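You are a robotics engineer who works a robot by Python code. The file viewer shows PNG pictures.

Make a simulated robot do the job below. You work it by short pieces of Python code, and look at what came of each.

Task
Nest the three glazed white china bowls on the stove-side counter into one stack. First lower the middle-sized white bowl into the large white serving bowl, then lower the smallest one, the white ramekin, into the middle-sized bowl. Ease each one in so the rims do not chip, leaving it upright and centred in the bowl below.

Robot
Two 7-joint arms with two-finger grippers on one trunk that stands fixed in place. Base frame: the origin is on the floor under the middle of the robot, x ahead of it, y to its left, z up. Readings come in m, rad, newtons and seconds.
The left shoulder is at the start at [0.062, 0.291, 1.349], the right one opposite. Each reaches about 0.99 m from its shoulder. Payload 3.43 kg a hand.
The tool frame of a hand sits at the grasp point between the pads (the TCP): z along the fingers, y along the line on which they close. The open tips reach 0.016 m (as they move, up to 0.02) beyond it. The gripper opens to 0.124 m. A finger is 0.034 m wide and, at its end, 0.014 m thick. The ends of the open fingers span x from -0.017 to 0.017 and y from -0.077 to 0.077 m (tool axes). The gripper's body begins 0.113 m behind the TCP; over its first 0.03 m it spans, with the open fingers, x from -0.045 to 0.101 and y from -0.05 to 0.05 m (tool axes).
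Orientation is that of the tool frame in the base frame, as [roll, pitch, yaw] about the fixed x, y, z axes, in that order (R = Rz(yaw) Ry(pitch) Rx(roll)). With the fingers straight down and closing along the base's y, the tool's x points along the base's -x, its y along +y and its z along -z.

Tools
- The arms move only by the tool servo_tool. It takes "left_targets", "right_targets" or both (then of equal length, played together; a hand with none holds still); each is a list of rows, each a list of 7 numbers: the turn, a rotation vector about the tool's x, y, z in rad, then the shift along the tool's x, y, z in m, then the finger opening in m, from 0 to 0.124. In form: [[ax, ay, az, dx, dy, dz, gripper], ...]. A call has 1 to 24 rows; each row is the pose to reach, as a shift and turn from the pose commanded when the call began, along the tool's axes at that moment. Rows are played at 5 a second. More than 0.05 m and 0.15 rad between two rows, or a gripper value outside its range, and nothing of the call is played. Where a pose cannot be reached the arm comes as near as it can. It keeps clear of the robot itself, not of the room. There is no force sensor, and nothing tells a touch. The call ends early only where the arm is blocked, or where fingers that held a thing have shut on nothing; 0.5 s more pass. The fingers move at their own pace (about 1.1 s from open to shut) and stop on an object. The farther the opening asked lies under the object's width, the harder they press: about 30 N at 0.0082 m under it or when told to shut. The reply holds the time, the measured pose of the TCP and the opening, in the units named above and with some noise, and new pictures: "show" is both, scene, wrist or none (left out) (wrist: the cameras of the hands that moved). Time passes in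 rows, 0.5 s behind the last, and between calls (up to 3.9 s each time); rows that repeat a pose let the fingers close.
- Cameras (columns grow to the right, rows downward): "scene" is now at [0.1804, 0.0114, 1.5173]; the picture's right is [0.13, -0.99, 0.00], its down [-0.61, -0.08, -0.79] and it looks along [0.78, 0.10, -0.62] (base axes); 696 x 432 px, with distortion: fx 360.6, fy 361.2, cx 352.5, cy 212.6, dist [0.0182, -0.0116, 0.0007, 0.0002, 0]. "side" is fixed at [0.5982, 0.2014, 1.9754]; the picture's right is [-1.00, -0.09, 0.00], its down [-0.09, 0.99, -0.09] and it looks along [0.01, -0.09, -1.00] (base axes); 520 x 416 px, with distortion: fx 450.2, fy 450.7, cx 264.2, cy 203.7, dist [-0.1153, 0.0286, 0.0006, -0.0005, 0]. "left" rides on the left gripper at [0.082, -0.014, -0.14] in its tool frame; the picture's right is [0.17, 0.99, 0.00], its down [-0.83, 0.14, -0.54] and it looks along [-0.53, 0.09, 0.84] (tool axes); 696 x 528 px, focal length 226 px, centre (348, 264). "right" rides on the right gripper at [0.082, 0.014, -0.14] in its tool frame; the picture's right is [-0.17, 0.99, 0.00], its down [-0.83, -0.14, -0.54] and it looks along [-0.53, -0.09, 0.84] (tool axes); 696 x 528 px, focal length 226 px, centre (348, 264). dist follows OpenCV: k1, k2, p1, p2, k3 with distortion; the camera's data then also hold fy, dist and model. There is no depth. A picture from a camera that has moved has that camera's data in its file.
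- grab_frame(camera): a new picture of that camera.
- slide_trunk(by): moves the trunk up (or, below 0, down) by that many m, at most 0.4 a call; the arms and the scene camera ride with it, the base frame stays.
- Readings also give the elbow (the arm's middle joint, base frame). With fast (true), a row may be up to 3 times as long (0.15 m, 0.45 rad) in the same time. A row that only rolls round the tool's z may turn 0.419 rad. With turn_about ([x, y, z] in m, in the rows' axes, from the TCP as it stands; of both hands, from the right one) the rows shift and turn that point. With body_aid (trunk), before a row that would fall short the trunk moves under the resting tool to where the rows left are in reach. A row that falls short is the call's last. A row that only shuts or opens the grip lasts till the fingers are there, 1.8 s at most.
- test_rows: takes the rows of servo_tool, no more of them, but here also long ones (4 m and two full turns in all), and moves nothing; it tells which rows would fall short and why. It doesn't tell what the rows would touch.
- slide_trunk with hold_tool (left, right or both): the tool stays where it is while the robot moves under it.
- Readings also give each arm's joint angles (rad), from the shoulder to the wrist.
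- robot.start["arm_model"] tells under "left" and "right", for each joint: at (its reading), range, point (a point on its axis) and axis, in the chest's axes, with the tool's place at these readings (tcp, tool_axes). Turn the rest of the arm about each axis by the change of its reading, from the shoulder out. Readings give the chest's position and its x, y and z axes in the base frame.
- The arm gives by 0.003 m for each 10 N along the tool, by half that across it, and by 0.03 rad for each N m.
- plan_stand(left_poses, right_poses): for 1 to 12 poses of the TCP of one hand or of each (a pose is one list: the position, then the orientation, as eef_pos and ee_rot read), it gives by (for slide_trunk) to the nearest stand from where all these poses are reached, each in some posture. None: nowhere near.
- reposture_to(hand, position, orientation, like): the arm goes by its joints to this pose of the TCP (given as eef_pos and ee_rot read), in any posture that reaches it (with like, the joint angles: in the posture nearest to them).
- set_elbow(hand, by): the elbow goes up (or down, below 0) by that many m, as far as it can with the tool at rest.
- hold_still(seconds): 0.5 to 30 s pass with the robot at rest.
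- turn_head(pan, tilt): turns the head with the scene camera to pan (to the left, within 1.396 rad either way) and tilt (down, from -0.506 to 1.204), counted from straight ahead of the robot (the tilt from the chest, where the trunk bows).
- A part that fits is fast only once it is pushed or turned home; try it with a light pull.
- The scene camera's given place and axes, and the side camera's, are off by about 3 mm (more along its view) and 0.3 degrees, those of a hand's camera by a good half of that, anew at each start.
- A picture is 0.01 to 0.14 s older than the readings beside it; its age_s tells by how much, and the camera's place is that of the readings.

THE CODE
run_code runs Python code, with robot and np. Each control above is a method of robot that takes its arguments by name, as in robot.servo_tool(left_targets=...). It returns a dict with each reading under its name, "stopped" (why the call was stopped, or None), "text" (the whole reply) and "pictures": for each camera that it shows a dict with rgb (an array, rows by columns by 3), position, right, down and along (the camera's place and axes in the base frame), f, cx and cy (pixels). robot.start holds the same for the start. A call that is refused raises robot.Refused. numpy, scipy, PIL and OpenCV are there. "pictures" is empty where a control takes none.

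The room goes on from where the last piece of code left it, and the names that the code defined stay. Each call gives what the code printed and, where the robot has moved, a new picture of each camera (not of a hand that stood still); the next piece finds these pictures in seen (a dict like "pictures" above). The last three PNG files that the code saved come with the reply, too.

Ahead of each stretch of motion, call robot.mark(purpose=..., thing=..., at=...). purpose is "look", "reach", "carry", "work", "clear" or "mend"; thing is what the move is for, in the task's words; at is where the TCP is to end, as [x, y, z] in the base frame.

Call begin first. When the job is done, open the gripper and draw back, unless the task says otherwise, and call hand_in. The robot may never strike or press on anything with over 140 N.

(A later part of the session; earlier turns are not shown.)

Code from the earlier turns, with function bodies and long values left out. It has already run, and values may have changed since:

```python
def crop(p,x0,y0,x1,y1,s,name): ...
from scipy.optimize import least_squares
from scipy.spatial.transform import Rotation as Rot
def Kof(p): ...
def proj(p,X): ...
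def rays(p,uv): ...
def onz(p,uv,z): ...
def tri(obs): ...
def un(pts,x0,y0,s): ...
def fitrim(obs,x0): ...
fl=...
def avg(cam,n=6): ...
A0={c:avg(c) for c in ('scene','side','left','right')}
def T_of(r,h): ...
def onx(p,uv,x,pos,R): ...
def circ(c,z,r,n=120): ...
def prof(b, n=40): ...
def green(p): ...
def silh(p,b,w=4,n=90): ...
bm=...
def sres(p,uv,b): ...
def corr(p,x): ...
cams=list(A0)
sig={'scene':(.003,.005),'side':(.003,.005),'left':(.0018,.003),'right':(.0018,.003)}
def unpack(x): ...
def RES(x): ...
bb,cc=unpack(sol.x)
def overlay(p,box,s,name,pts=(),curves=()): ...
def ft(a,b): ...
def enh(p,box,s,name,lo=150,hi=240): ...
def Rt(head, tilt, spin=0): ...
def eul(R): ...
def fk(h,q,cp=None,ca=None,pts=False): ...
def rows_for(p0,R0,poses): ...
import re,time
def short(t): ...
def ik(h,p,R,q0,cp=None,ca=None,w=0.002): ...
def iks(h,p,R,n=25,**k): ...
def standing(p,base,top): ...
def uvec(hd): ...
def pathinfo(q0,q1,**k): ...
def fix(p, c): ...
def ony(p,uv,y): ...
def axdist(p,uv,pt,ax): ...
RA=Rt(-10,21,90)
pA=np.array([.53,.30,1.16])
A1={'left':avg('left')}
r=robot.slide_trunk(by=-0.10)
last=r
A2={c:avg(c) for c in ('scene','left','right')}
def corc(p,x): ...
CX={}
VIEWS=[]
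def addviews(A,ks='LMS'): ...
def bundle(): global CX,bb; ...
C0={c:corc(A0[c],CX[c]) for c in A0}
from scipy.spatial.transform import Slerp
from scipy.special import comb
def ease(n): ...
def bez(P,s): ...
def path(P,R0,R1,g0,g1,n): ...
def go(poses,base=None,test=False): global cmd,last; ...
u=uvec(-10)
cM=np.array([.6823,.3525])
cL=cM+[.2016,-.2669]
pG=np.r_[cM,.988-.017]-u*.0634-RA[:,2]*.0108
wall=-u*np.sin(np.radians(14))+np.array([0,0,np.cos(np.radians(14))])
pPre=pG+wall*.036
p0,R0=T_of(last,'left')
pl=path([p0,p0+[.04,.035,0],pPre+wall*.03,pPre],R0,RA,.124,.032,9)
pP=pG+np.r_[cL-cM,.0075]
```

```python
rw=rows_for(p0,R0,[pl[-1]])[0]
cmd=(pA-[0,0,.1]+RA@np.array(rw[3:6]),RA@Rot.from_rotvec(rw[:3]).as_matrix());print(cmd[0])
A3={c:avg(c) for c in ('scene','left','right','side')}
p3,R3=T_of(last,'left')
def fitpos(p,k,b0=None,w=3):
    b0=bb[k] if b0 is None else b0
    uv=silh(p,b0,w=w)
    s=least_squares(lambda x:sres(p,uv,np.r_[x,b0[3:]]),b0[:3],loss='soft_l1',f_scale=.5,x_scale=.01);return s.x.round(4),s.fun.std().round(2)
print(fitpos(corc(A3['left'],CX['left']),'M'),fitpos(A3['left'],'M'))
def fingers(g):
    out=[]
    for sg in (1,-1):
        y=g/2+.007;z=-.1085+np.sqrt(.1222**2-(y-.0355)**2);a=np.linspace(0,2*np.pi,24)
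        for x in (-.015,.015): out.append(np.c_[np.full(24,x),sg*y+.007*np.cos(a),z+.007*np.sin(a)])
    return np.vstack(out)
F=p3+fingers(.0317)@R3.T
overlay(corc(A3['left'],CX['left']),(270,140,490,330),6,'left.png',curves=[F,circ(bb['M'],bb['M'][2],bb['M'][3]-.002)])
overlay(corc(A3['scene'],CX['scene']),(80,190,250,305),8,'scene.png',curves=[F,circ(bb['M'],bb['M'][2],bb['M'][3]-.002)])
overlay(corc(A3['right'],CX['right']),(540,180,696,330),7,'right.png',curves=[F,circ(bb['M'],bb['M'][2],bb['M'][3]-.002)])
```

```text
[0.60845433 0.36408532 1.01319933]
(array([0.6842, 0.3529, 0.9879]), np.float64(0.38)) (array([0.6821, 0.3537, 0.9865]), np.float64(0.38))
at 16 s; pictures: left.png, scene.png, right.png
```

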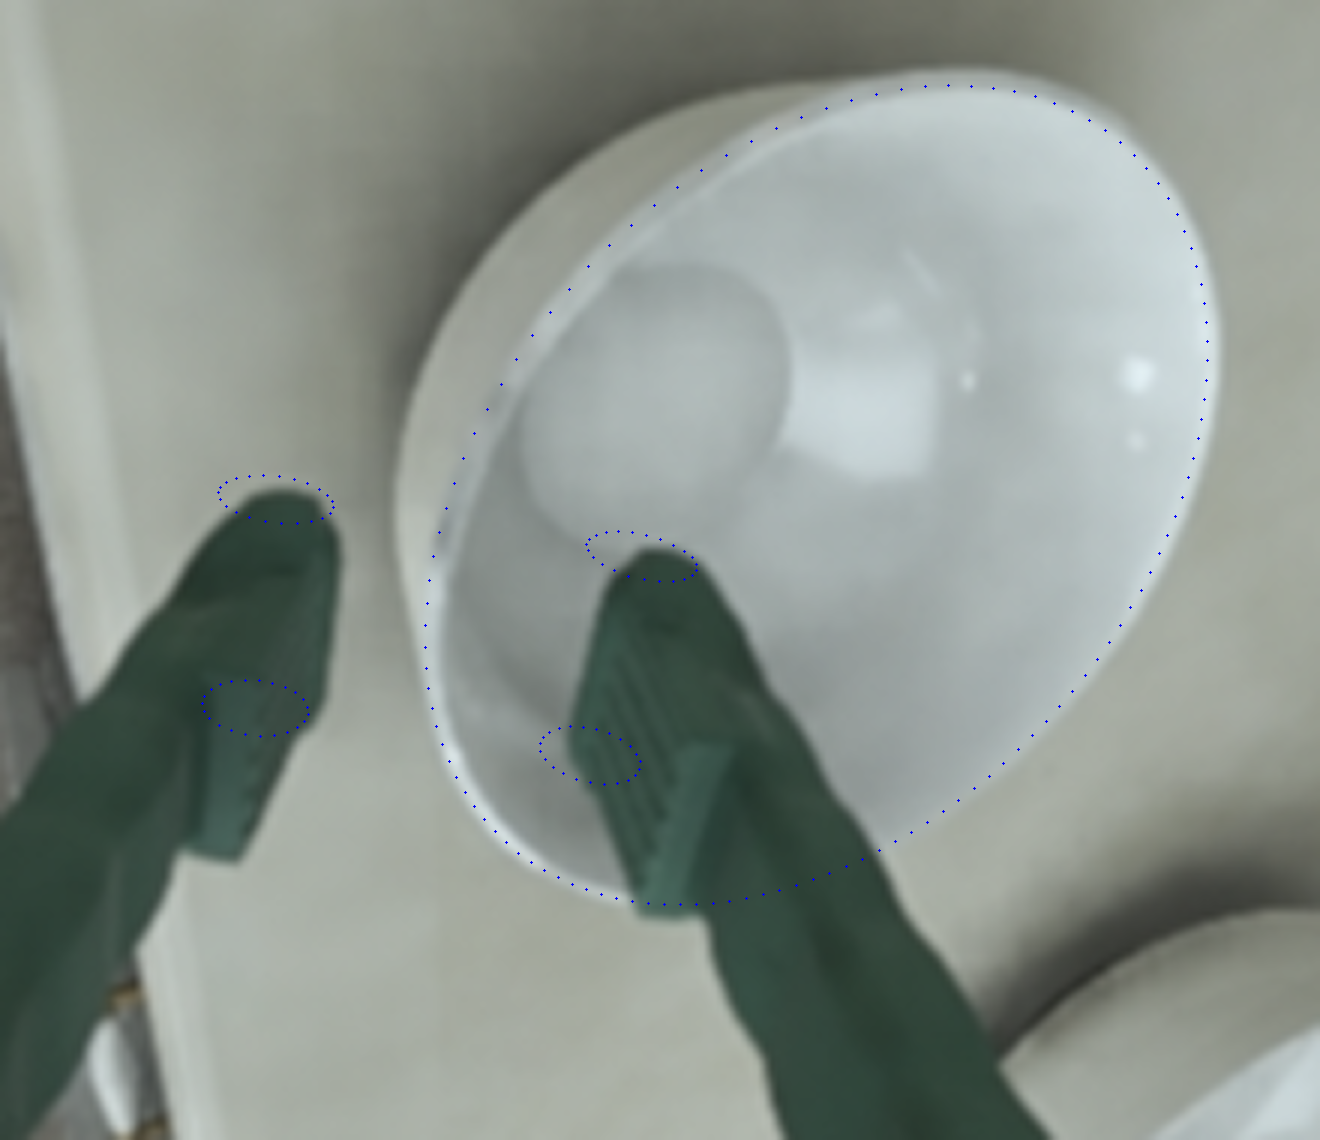

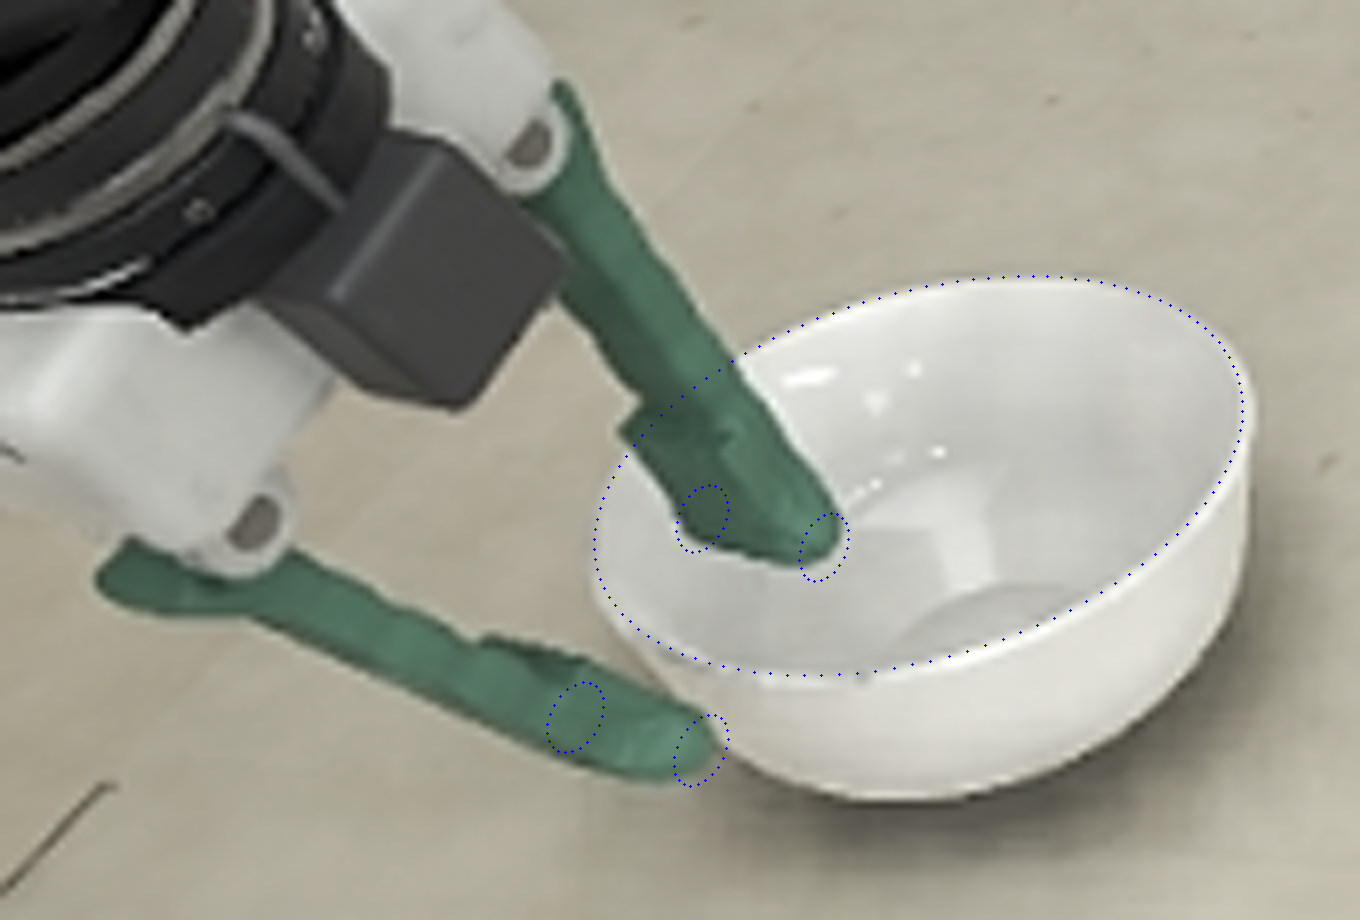

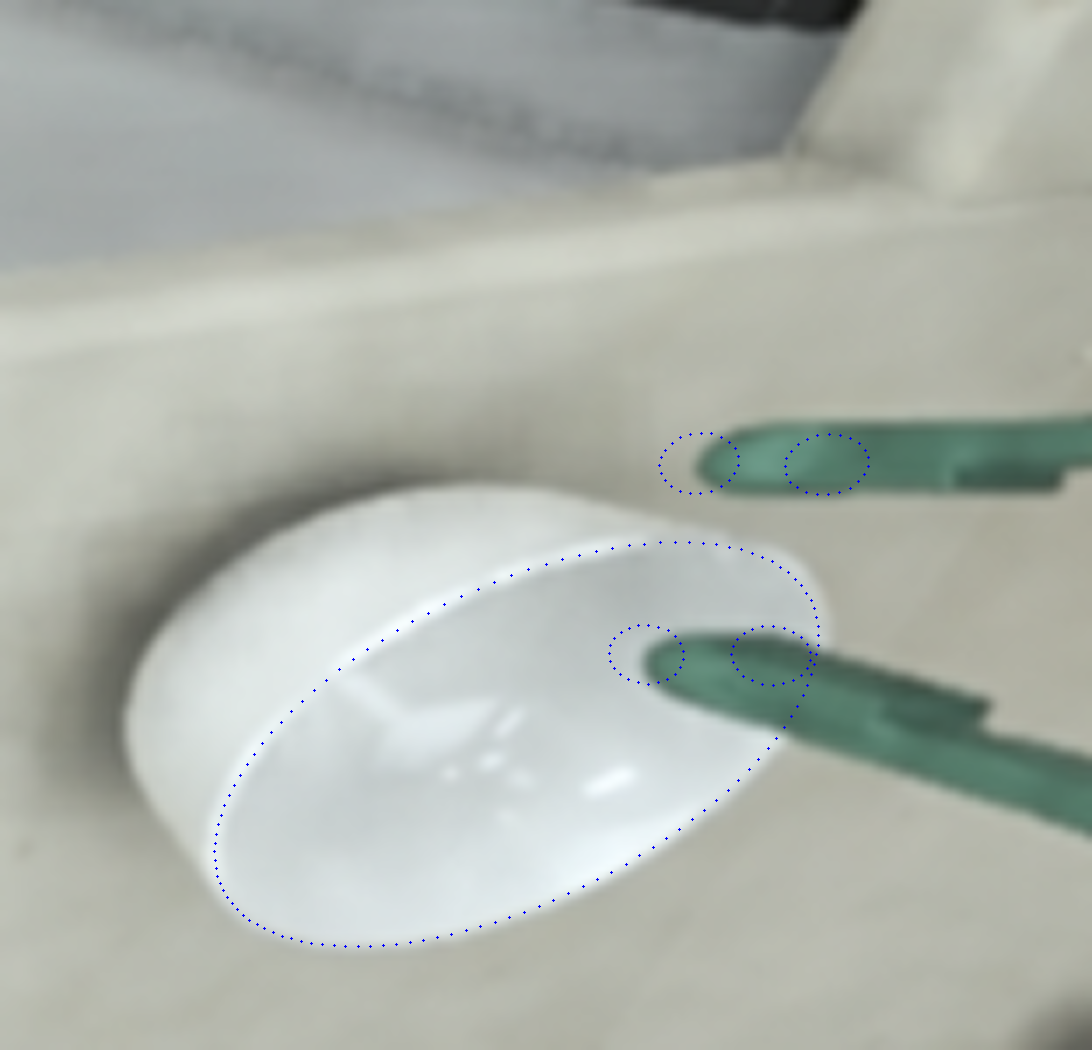

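```python
cM=np.array([.682,.353]);RG=Rt(-10,20.5,90)
pG=np.r_[cM,.9875-.017]-u*.0638-RG[:,2]*.0092
print(pG)
pl=path([cmd[0],pG],cmd[1],RG,.032,.020,6)+[(pG,RG,.012),(pG,RG,0.)]
robot.mark(purpose="reach",thing="middle-sized white bowl",at=pG.tolist())
go(pl,base=cmd)
A4={c:avg(c) for c in ('scene','left','right','side')}
for c in ('scene','right','side'): print(c,fitpos(corc(A3[c],CX[c]),'M'),fitpos(corc(A4[c],CX[c]),'M'))
print('left',fitpos(A4['left'],'M',w=5))
crop(A4['left'],270,140,520,350,5,'left.png')
```

```text
[0.61599631 0.36463823 0.97911738]
stopped None t 18.3 p [0.6174 0.3656 0.9794] err [0.0014 0.001  0.0003] [-0.003 -0.005 -0.002] g 0.006 q [2.482, 0.956, -1.974, 1.937, -1.15, -0.091, 0.785] elbow [0.3218, 0.5895, 1.3232]
["left joints allow a turn about the tool's z of: [3.84, -2.269]"]
scene (array([0.6842, 0.3544, 0.9863]), np.float64(0.18)) (array([0.6806, 0.3519, 0.9883]), np.float64(0.33))
right (array([0.6821, 0.3542, 0.9886]), np.float64(0.11)) (array([0.6792, 0.3514, 0.9899]), np.float64(0.11))
side (array([0.6826, 0.3533, 0.989 ]), np.float64(0.17)) (array([0.6808, 0.3514, 0.9909]), np.float64(0.25))
left (array([0.6794, 0.3533, 0.9871]), np.float64(1.51))
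at 18 s; pictures: scene, left, side, left.png
```

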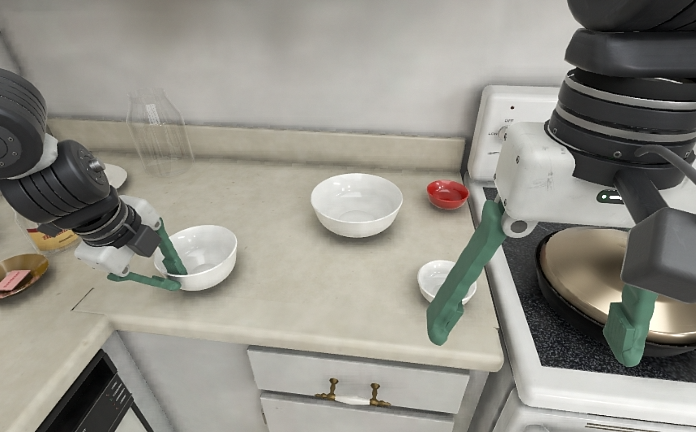

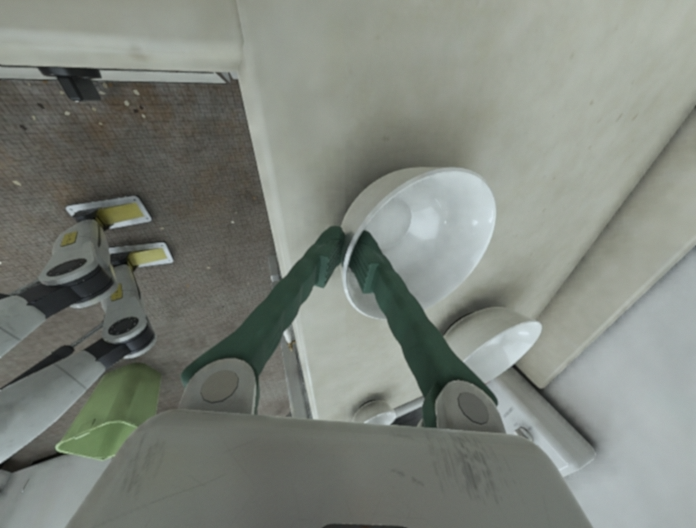

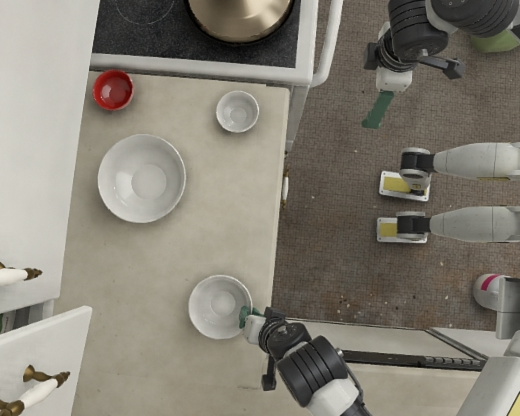

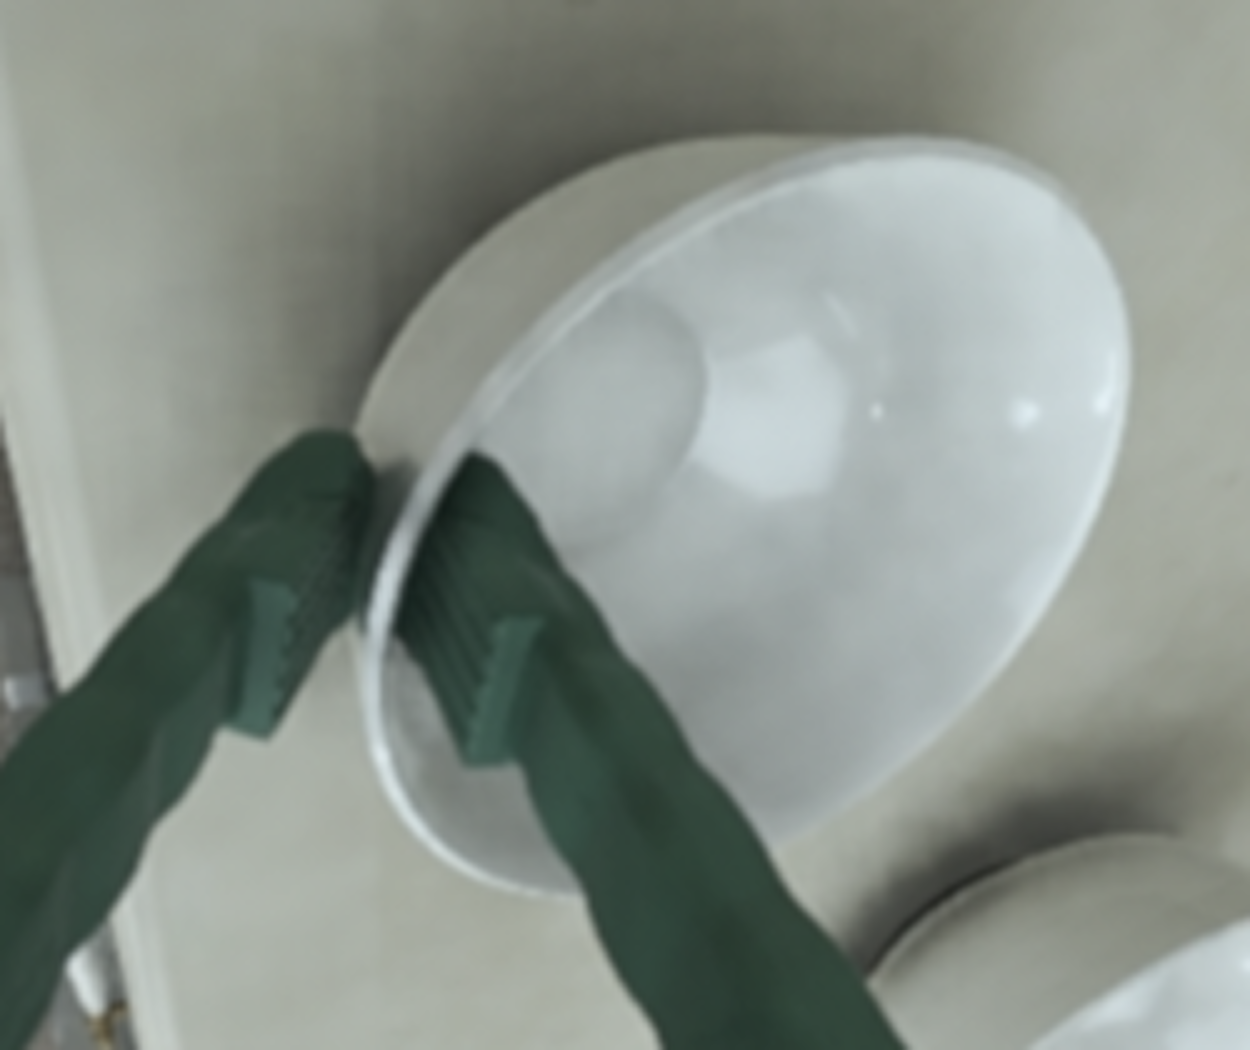

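```python
def inbowl(p,x):
    # camera expressed in frame of bowl with rim centre x[:3], tilt rotvec x[3:5]
    M=Rot.from_rotvec([x[3],x[4],0]).as_matrix();q=dict(p);q['position']=M.T@(p['position']-x[:3])
    for k in ('right','down','along'): q[k]=M.T@p[k]
    return q
def fitpose(ps,k,x0,ws=(6,3,2),sil=None):
    b=np.r_[0,0,0,bb[k][3:]];x=np.array(x0,float);sil=sil or silh
    for w in ws:
        U=[sil(inbowl(p,x),b,w=w) for p in ps]
        s=least_squares(lambda x:np.concatenate([sres(inbowl(p,x),uv,b) for p,uv in zip(ps,U) if len(uv)>5]),x,loss='cauchy',f_scale=.7,x_scale=.01);x=s.x
    return x,np.median(np.abs(s.fun)).round(2),U
def bcirc(x,k,dz=0,r=None,n=120):
    M=Rot.from_rotvec([x[3],x[4],0]).as_matrix();return x[:3]+circ([0,0],dz,bb[k][3]-.002 if r is None else r,n)@M.T
x0=np.r_[bb['M'][:3],0,0]
for A in (A3,A4):
    print('left',*[np.round(v,4) for v in fitpose([A['left']],'M',x0)[:2]],'fixed',*[np.round(v,4) for v in fitpose([corc(A[c],CX[c]) for c in ('scene','side','right')],'M',x0,ws=(3,2))[:2]])
robot.mark(purpose="carry",thing="middle-sized white bowl",at=(pG+[.2016,-.2669,.007]).tolist())
go(path([cmd[0],cmd[0]+[0,0,.02],cmd[0]+[.004,-.005,.04]],RG,RG,0,0,7),base=cmd)
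A5={c:avg(c) for c in ('scene','left','right','side')}
x0=np.r_[bb['M'][:3]+[.002,-.006,.038],0,0]
xl=fitpose([A5['left']],'M',x0,ws=(10,6,3,2));xf=fitpose([corc(A5[c],CX[c]) for c in ('scene','side','right')],'M',x0)
print('left',xl[0].round(4),xl[1],'fixed',xf[0].round(4),xf[1])
overlay(A5['left'],(270,140,520,350),5,'left.png',xl[2],[bcirc(xl[0],'M')])
```

```text
left [ 0.6821  0.3539  0.9865 -0.0105  0.002 ] 0.17 fixed [0.6825 0.3534 0.9884 0.0055 0.01  ] 0.15
left [ 0.6792  0.3534  0.9871 -0.0056  0.0013] 0.17 fixed [0.6808 0.3518 0.9886 0.0148 0.0074] 0.15
stopped None t 20.2 p [0.6201 0.3586 1.0195] err [ 0.0001 -0.001   0.0004] [ 0.001  0.003 -0.   ] g 0.006 q [2.541, 0.932, -1.929, 1.922, -1.23, -0.019, 0.806] elbow [0.3202, 0.5836, 1.3427]
["left joints allow a turn about the tool's z of: [3.84, -2.094]"]
left [6.8280e-01 3.4710e-01 1.0259e+00 2.0000e-04 1.7800e-02] 0.13 fixed [0.6837 0.345  1.0274 0.0143 0.0263] 0.15
at 20 s; pictures: scene, left, side, left.png
```

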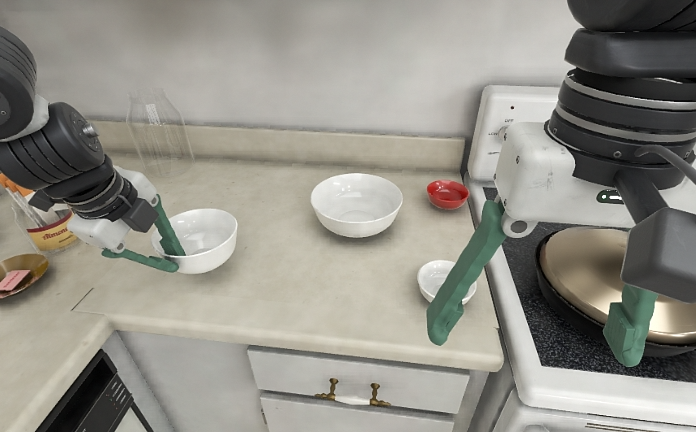

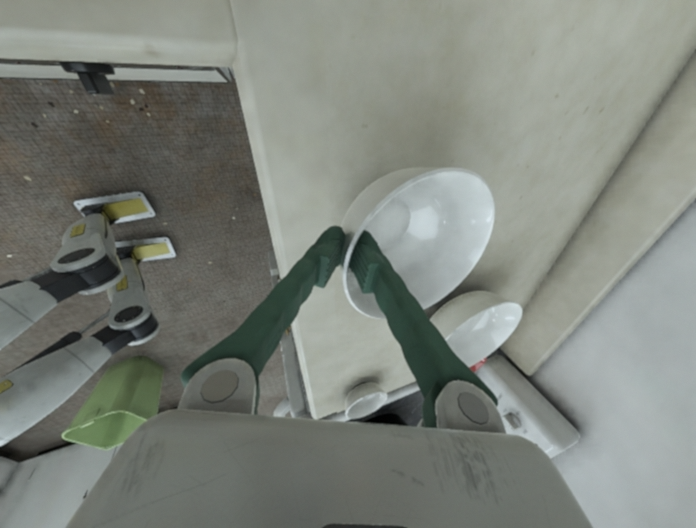

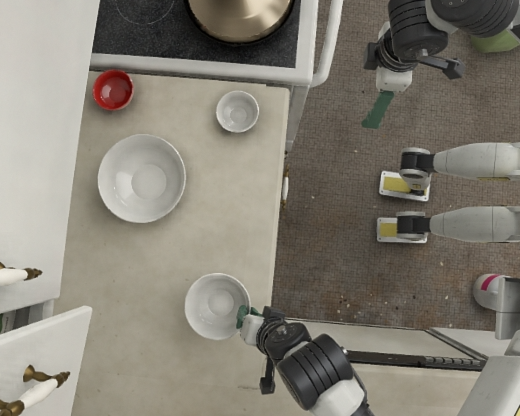

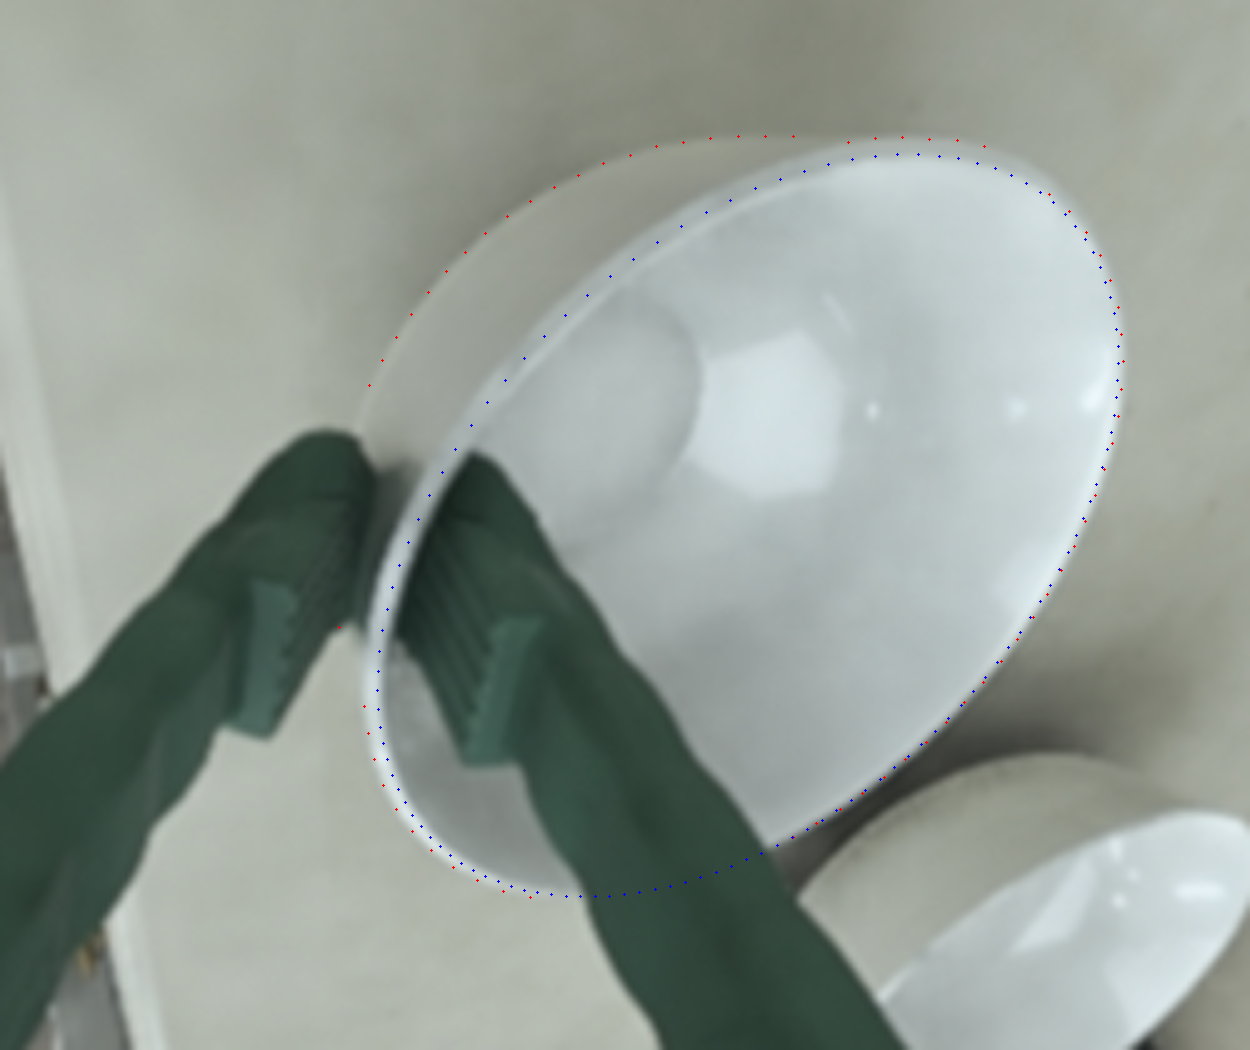

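```python
def clear(k_in,c_in,k_out,c_out):
    # least distance from held bowl's outer surface to the rim ring of the other
    z,r=prof(np.r_[0,0,0,bb[k_in][3:]]);H=bb[k_in][2]-.9165
    z=np.r_[z[z>-H],np.full(8,-H)];r=np.r_[r[:len(z)-8],np.linspace(0,.45*bb[k_in][3],8)]
    Q=circ(c_out,c_out[2]-.002,bb[k_out][3]-.002)-c_in
    return np.hypot(np.hypot(Q[:,0],Q[:,1])[:,None]-r,Q[:,2:3]-z).min()-.002
off=np.array([.0632,-.0136,.008])
pP=np.r_[bb['L'][:2]-off[:2],pG[2]+.0068]
s0=cmd[0];e=pP+[0,0,.03]
ctrl=[s0,s0+[.015,-.02,.05],(s0+e)/2+[0,0,.09],np.r_[e[:2],1.115],np.r_[e[:2],1.105],e]
RP=Rt(-10,21.2,90)
pl=path(ctrl,RG,RP,0,0,24)
print(pP,[round(clear('M',p+off,'L',bb['L'][:3]),3).item() for p,_,_ in pl],max(p[2] for p,_,_ in pl))
t=go(pl,base=cmd,test=True);print(t)
if min(clear('M',p+off,'L',bb['L'][:3]) for p,_,_ in pl)>.015 and 'every' in t:
    robot.mark(purpose="carry",thing="middle-sized white bowl",at=pP.tolist())
    go(pl,base=cmd)
```

```text
[0.82079063 0.10016043 0.98591738] [0.162, 0.16, 0.156, 0.149, 0.139, 0.126, 0.111, 0.096, 0.08, 0.065, 0.053, 0.041, 0.041, 0.043, 0.043, 0.046, 0.053, 0.052, 0.046, 0.04, 0.036, 0.034, 0.033, 0.032] 1.098791805742265
every row is in reach
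stopped None t 25.2 p [0.8212 0.1001 1.0151] err [ 0.0004 -0.0001 -0.0008] [-0.003  0.001 -0.001] g 0.006 q [2.344, 0.002, -1.967, 0.764, -1.148, 0.234, 0.67] elbow [0.4583, 0.2626, 1.3263]
["left joints allow a turn about the tool's z of: [1.396, -2.793]"]
at 25 s; pictures: scene, left, side
```

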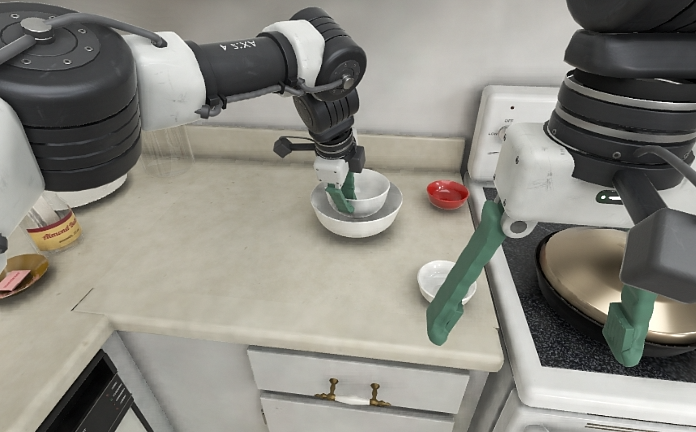

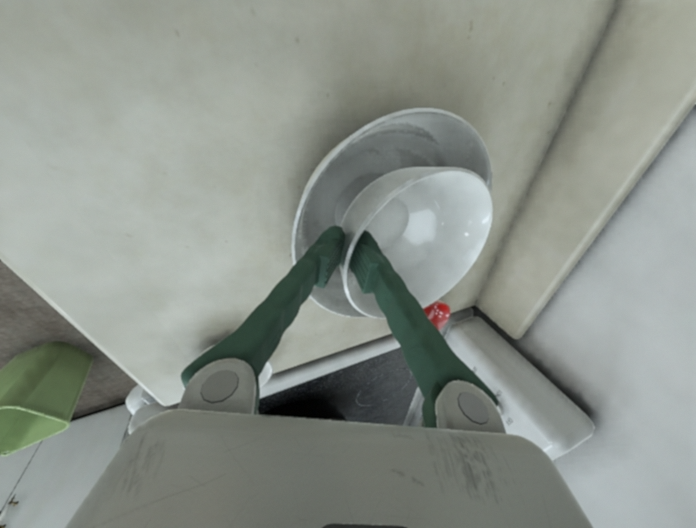

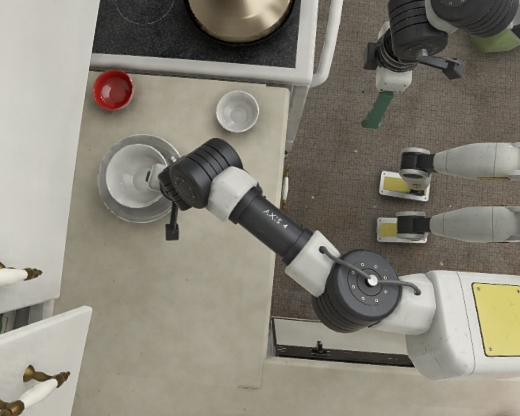

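```python
A6={c:avg(c) for c in ('scene','left','right','side')}
p6,R6=T_of(last,'left')
x0=np.r_[p6+off,0,0]
xl=fitpose([A6['left']],'M',x0+[-.001,.002,-.0015,0,0],ws=(4,3,2));xf=fitpose([corc(A6[c],CX[c]) for c in ('scene','side')],'M',x0,ws=(2,2))
print('M left',xl[0].round(4),xl[1],'fixed',xf[0].round(4),xf[1])
x0=np.r_[bb['L'][:3],0,0]
yl=fitpose([A6['left']],'L',x0,ws=(5,3,2));yf=fitpose([corc(A6[c],CX[c]) for c in ('scene','side')],'L',x0,ws=(2,2))
print('L left',yl[0].round(4),yl[1],'fixed',yf[0].round(4),yf[1])
overlay(A6['left'],(270,90,520,340),5,'left.png',xl[2]+yl[2],[bcirc(xl[0],'M'),bcirc(yl[0],'L')])
overlay(corc(A6['side'],CX['side']),(85,120,205,240),9,'side.png',[xf[2][1],yf[2][1]],[bcirc(xf[0],'M'),bcirc(yf[0],'L')])
# finger outline in tool frame
im=A5['left']['rgb'].astype(int);G=(im[...,1]-im[...,0]>10)&(im[...,0]<110)
p5,R5=np.array([0.6201,0.3586,1.0195]),RG
for row in range(228,330,8):
    c=np.where(G[row,200:346])[0]+200;c2=np.where(G[row,349:470])[0]+349
    if len(c) and len(c2): print(row,onx(A6['left'],[(c[0]-.5,row),(c2[-1]+.5,row)],.010,p6,R6)[:,1:].round(4).tolist())
print(onx(A6['left'],[(220,386),(472,408)],.016,p6,R6).round(4))
```

```text
M left [ 8.8550e-01  8.7500e-02  1.0222e+00 -8.0000e-04  2.6400e-02] 0.14 fixed [ 0.8849  0.0861  1.023  -0.0063  0.0274] 0.11
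L left [ 0.8847  0.0877  0.9924 -0.0038  0.0062] 0.1 fixed [ 0.8831  0.0866  0.9942 -0.0014 -0.0409] 0.19
236 [[-0.0207, 0.0055], [0.0184, 0.019]]
244 [[-0.0227, -0.0075], [0.0218, 0.0067]]
252 [[-0.0268, -0.0194], [0.0233, -0.0048]]
260 [[-0.0292, -0.0295], [0.0268, -0.0144]]
268 [[-0.0314, -0.0384], [0.0279, -0.0236]]
276 [[-0.0328, -0.0462], [0.0309, -0.0315]]
284 [[-0.0355, -0.0535], [0.0329, -0.0388]]
292 [[-0.0366, -0.0597], [0.0336, -0.0458]]
300 [[-0.038, -0.0655], [0.036, -0.0518]]
308 [[-0.0396, -0.0708], [0.0371, -0.0575]]
316 [[-0.0408, -0.0756], [0.038, -0.0628]]
324 [[-0.0414, -0.0799], [0.0395, -0.0676]]
[[ 0.016  -0.0367 -0.1068]
 [ 0.016   0.0367 -0.1068]]
at 25 s; pictures: left.png, side.png
```

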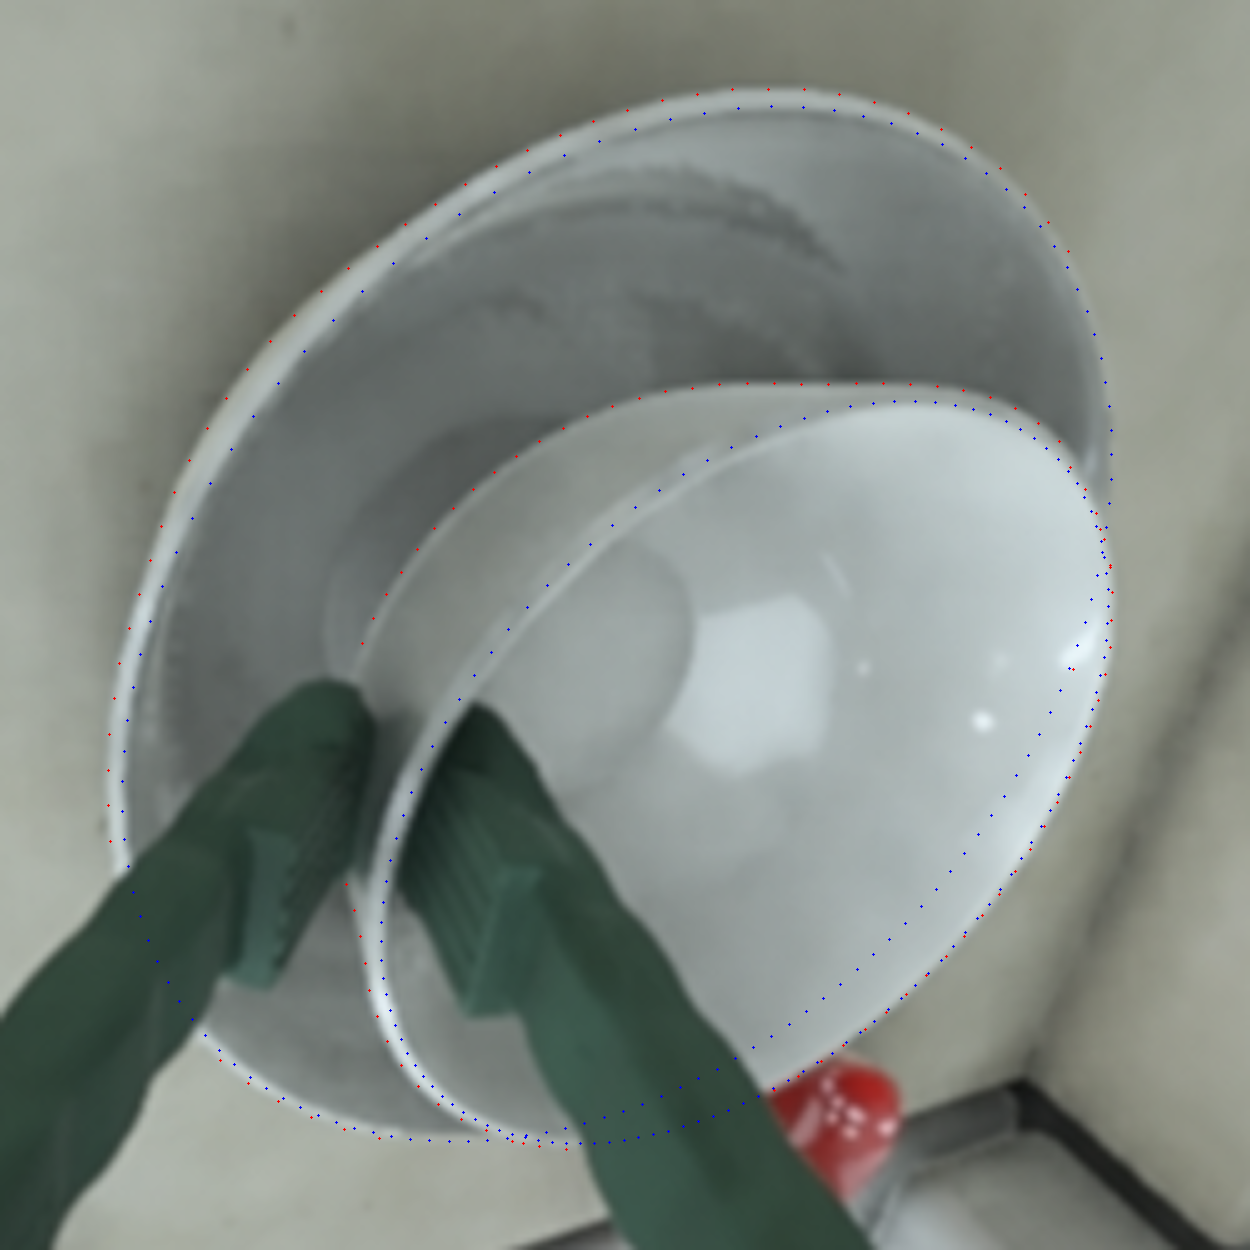

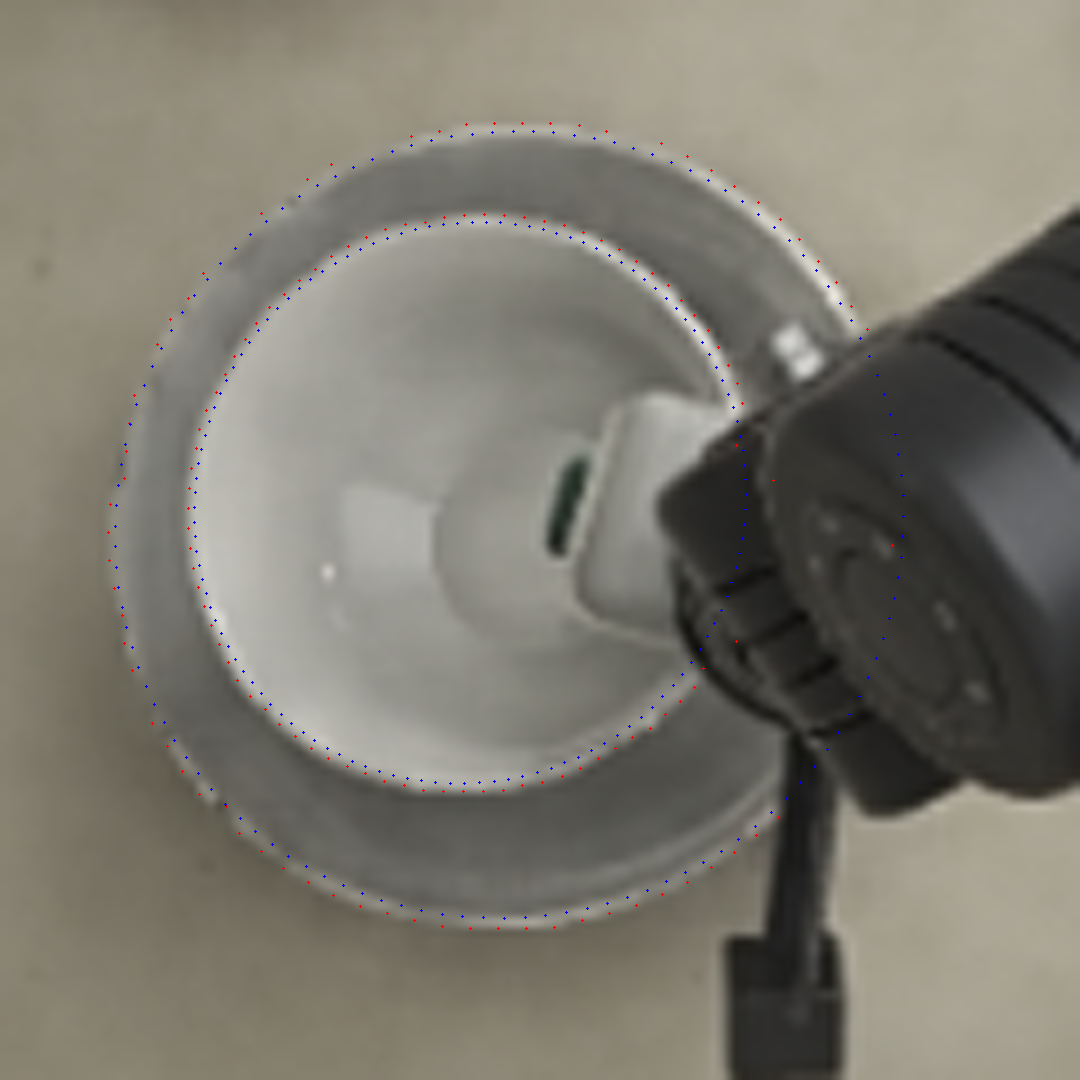

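```python
pP=np.r_[cmd[0][:2],.9857]+u*.003+[0,.0004,0]
robot.mark(purpose="carry",thing="middle-sized white bowl",at=pP.tolist())
s=np.array([.04,.14,.28,.43,.57,.69,.78,.85,.90,.94,.975,1])
d=pP-cmd[0]
go([(cmd[0]+d*[min(1,t*1.5),min(1,t*1.5),t],RP,0) for t in s],base=cmd)
A7={c:avg(c) for c in ('scene','left','side')}
p7,R7=T_of(last,'left')
xl=fitpose([A7['left']],'M',np.r_[xl[0][:3]+p7-p6,0,.01],ws=(4,3,2));yl=fitpose([A7['left']],'L',yl[0],ws=(4,3,2))
print('M',xl[0].round(4),xl[1],'L',yl[0].round(4),yl[1],'diff',(xl[0]-yl[0]).round(4))
overlay(A7['left'],(270,110,540,360),5,'left.png',xl[2]+yl[2])
```

```text
stopped None t 27.9 p [0.8232 0.1003 0.9855] err [-0.0005  0.0003 -0.0002] [-0.001 -0.002 -0.001] g 0.006 q [2.316, 0.003, -2.012, 0.782, -1.089, 0.23, 0.703] elbow [0.4641, 0.2616, 1.3111]
["left joints allow a turn about the tool's z of: [4.014, -2.793]"]
M [ 0.886   0.0879  0.9935 -0.001   0.0156] 0.09 L [ 0.8834  0.0873  0.991  -0.0043  0.0081] 0.12 diff [0.0026 0.0006 0.0025 0.0033 0.0075]
at 28 s; pictures: scene, left, side, left.png
```

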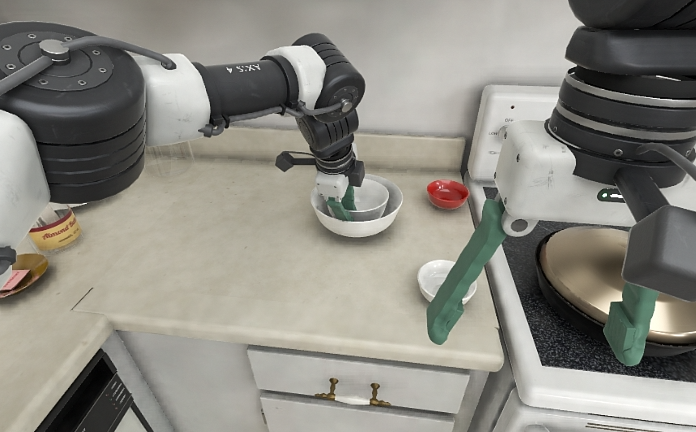

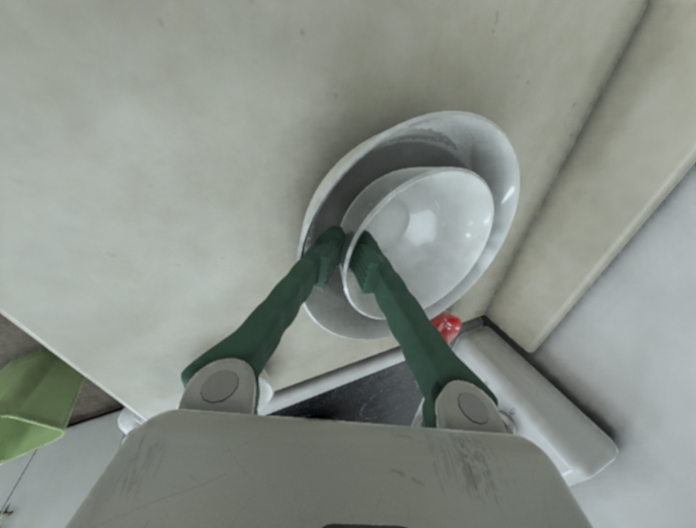

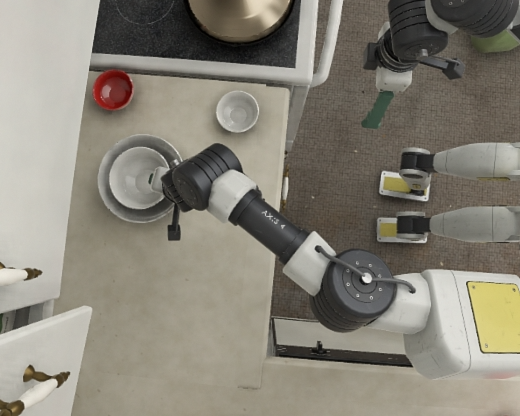

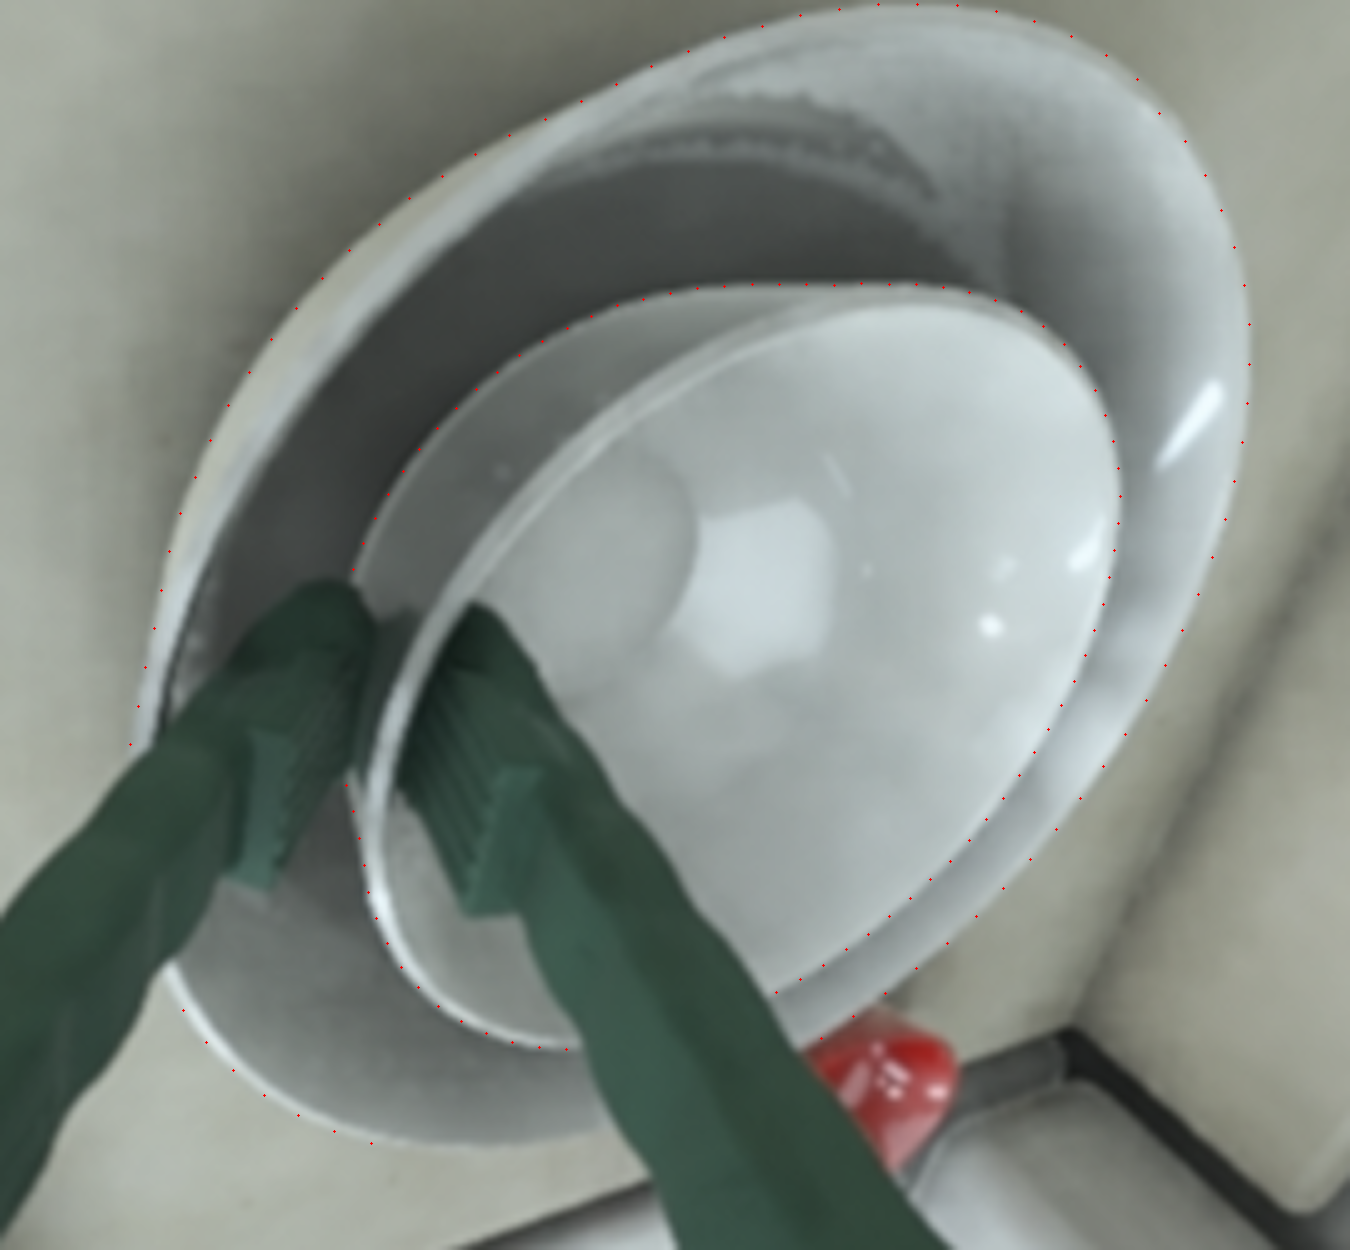

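```python
robot.mark(purpose="clear",thing="middle-sized white bowl",at=(cmd[0]+[-.012,.002,.045]).tolist())
c0=cmd[0].copy()
go([(c0+[0,0,-.0005],RP,.013),(c0+u*.0007+[0,0,-.0005],RP,.013),(c0+u*.0012+[0,0,-.0005],RP,.013)],base=cmd)
A8={c:avg(c) for c in ('left',)}
xl=fitpose([A8['left']],'M',xl[0],ws=(4,3,2));yl=fitpose([A8['left']],'L',yl[0],ws=(4,3,2))
print('M',xl[0].round(4),xl[1],'L',yl[0].round(4),yl[1],'diff',(xl[0]-yl[0]).round(4))
enh(A8['left'],(280,200,420,330),9,'left.png',20,200)
```

```text
stopped None t 29.6 p [0.8242 0.1006 0.9854] err [-0.0007  0.0008  0.0002] [-0.    -0.001 -0.001] g 0.0127 q [2.313, -0.005, -2.018, 0.763, -1.087, 0.239, 0.695] elbow [0.4657, 0.2592, 1.3091]
["left joints allow a turn about the tool's z of: [4.014, -2.793]"]
M [ 0.8863  0.0894  0.9941 -0.0016  0.0075] 0.1 L [ 0.8837  0.0889  0.9919 -0.0039  0.0089] 0.11 diff [ 0.0026  0.0005  0.0022  0.0023 -0.0015]
at 30 s; pictures: scene, left, side, left.png
```

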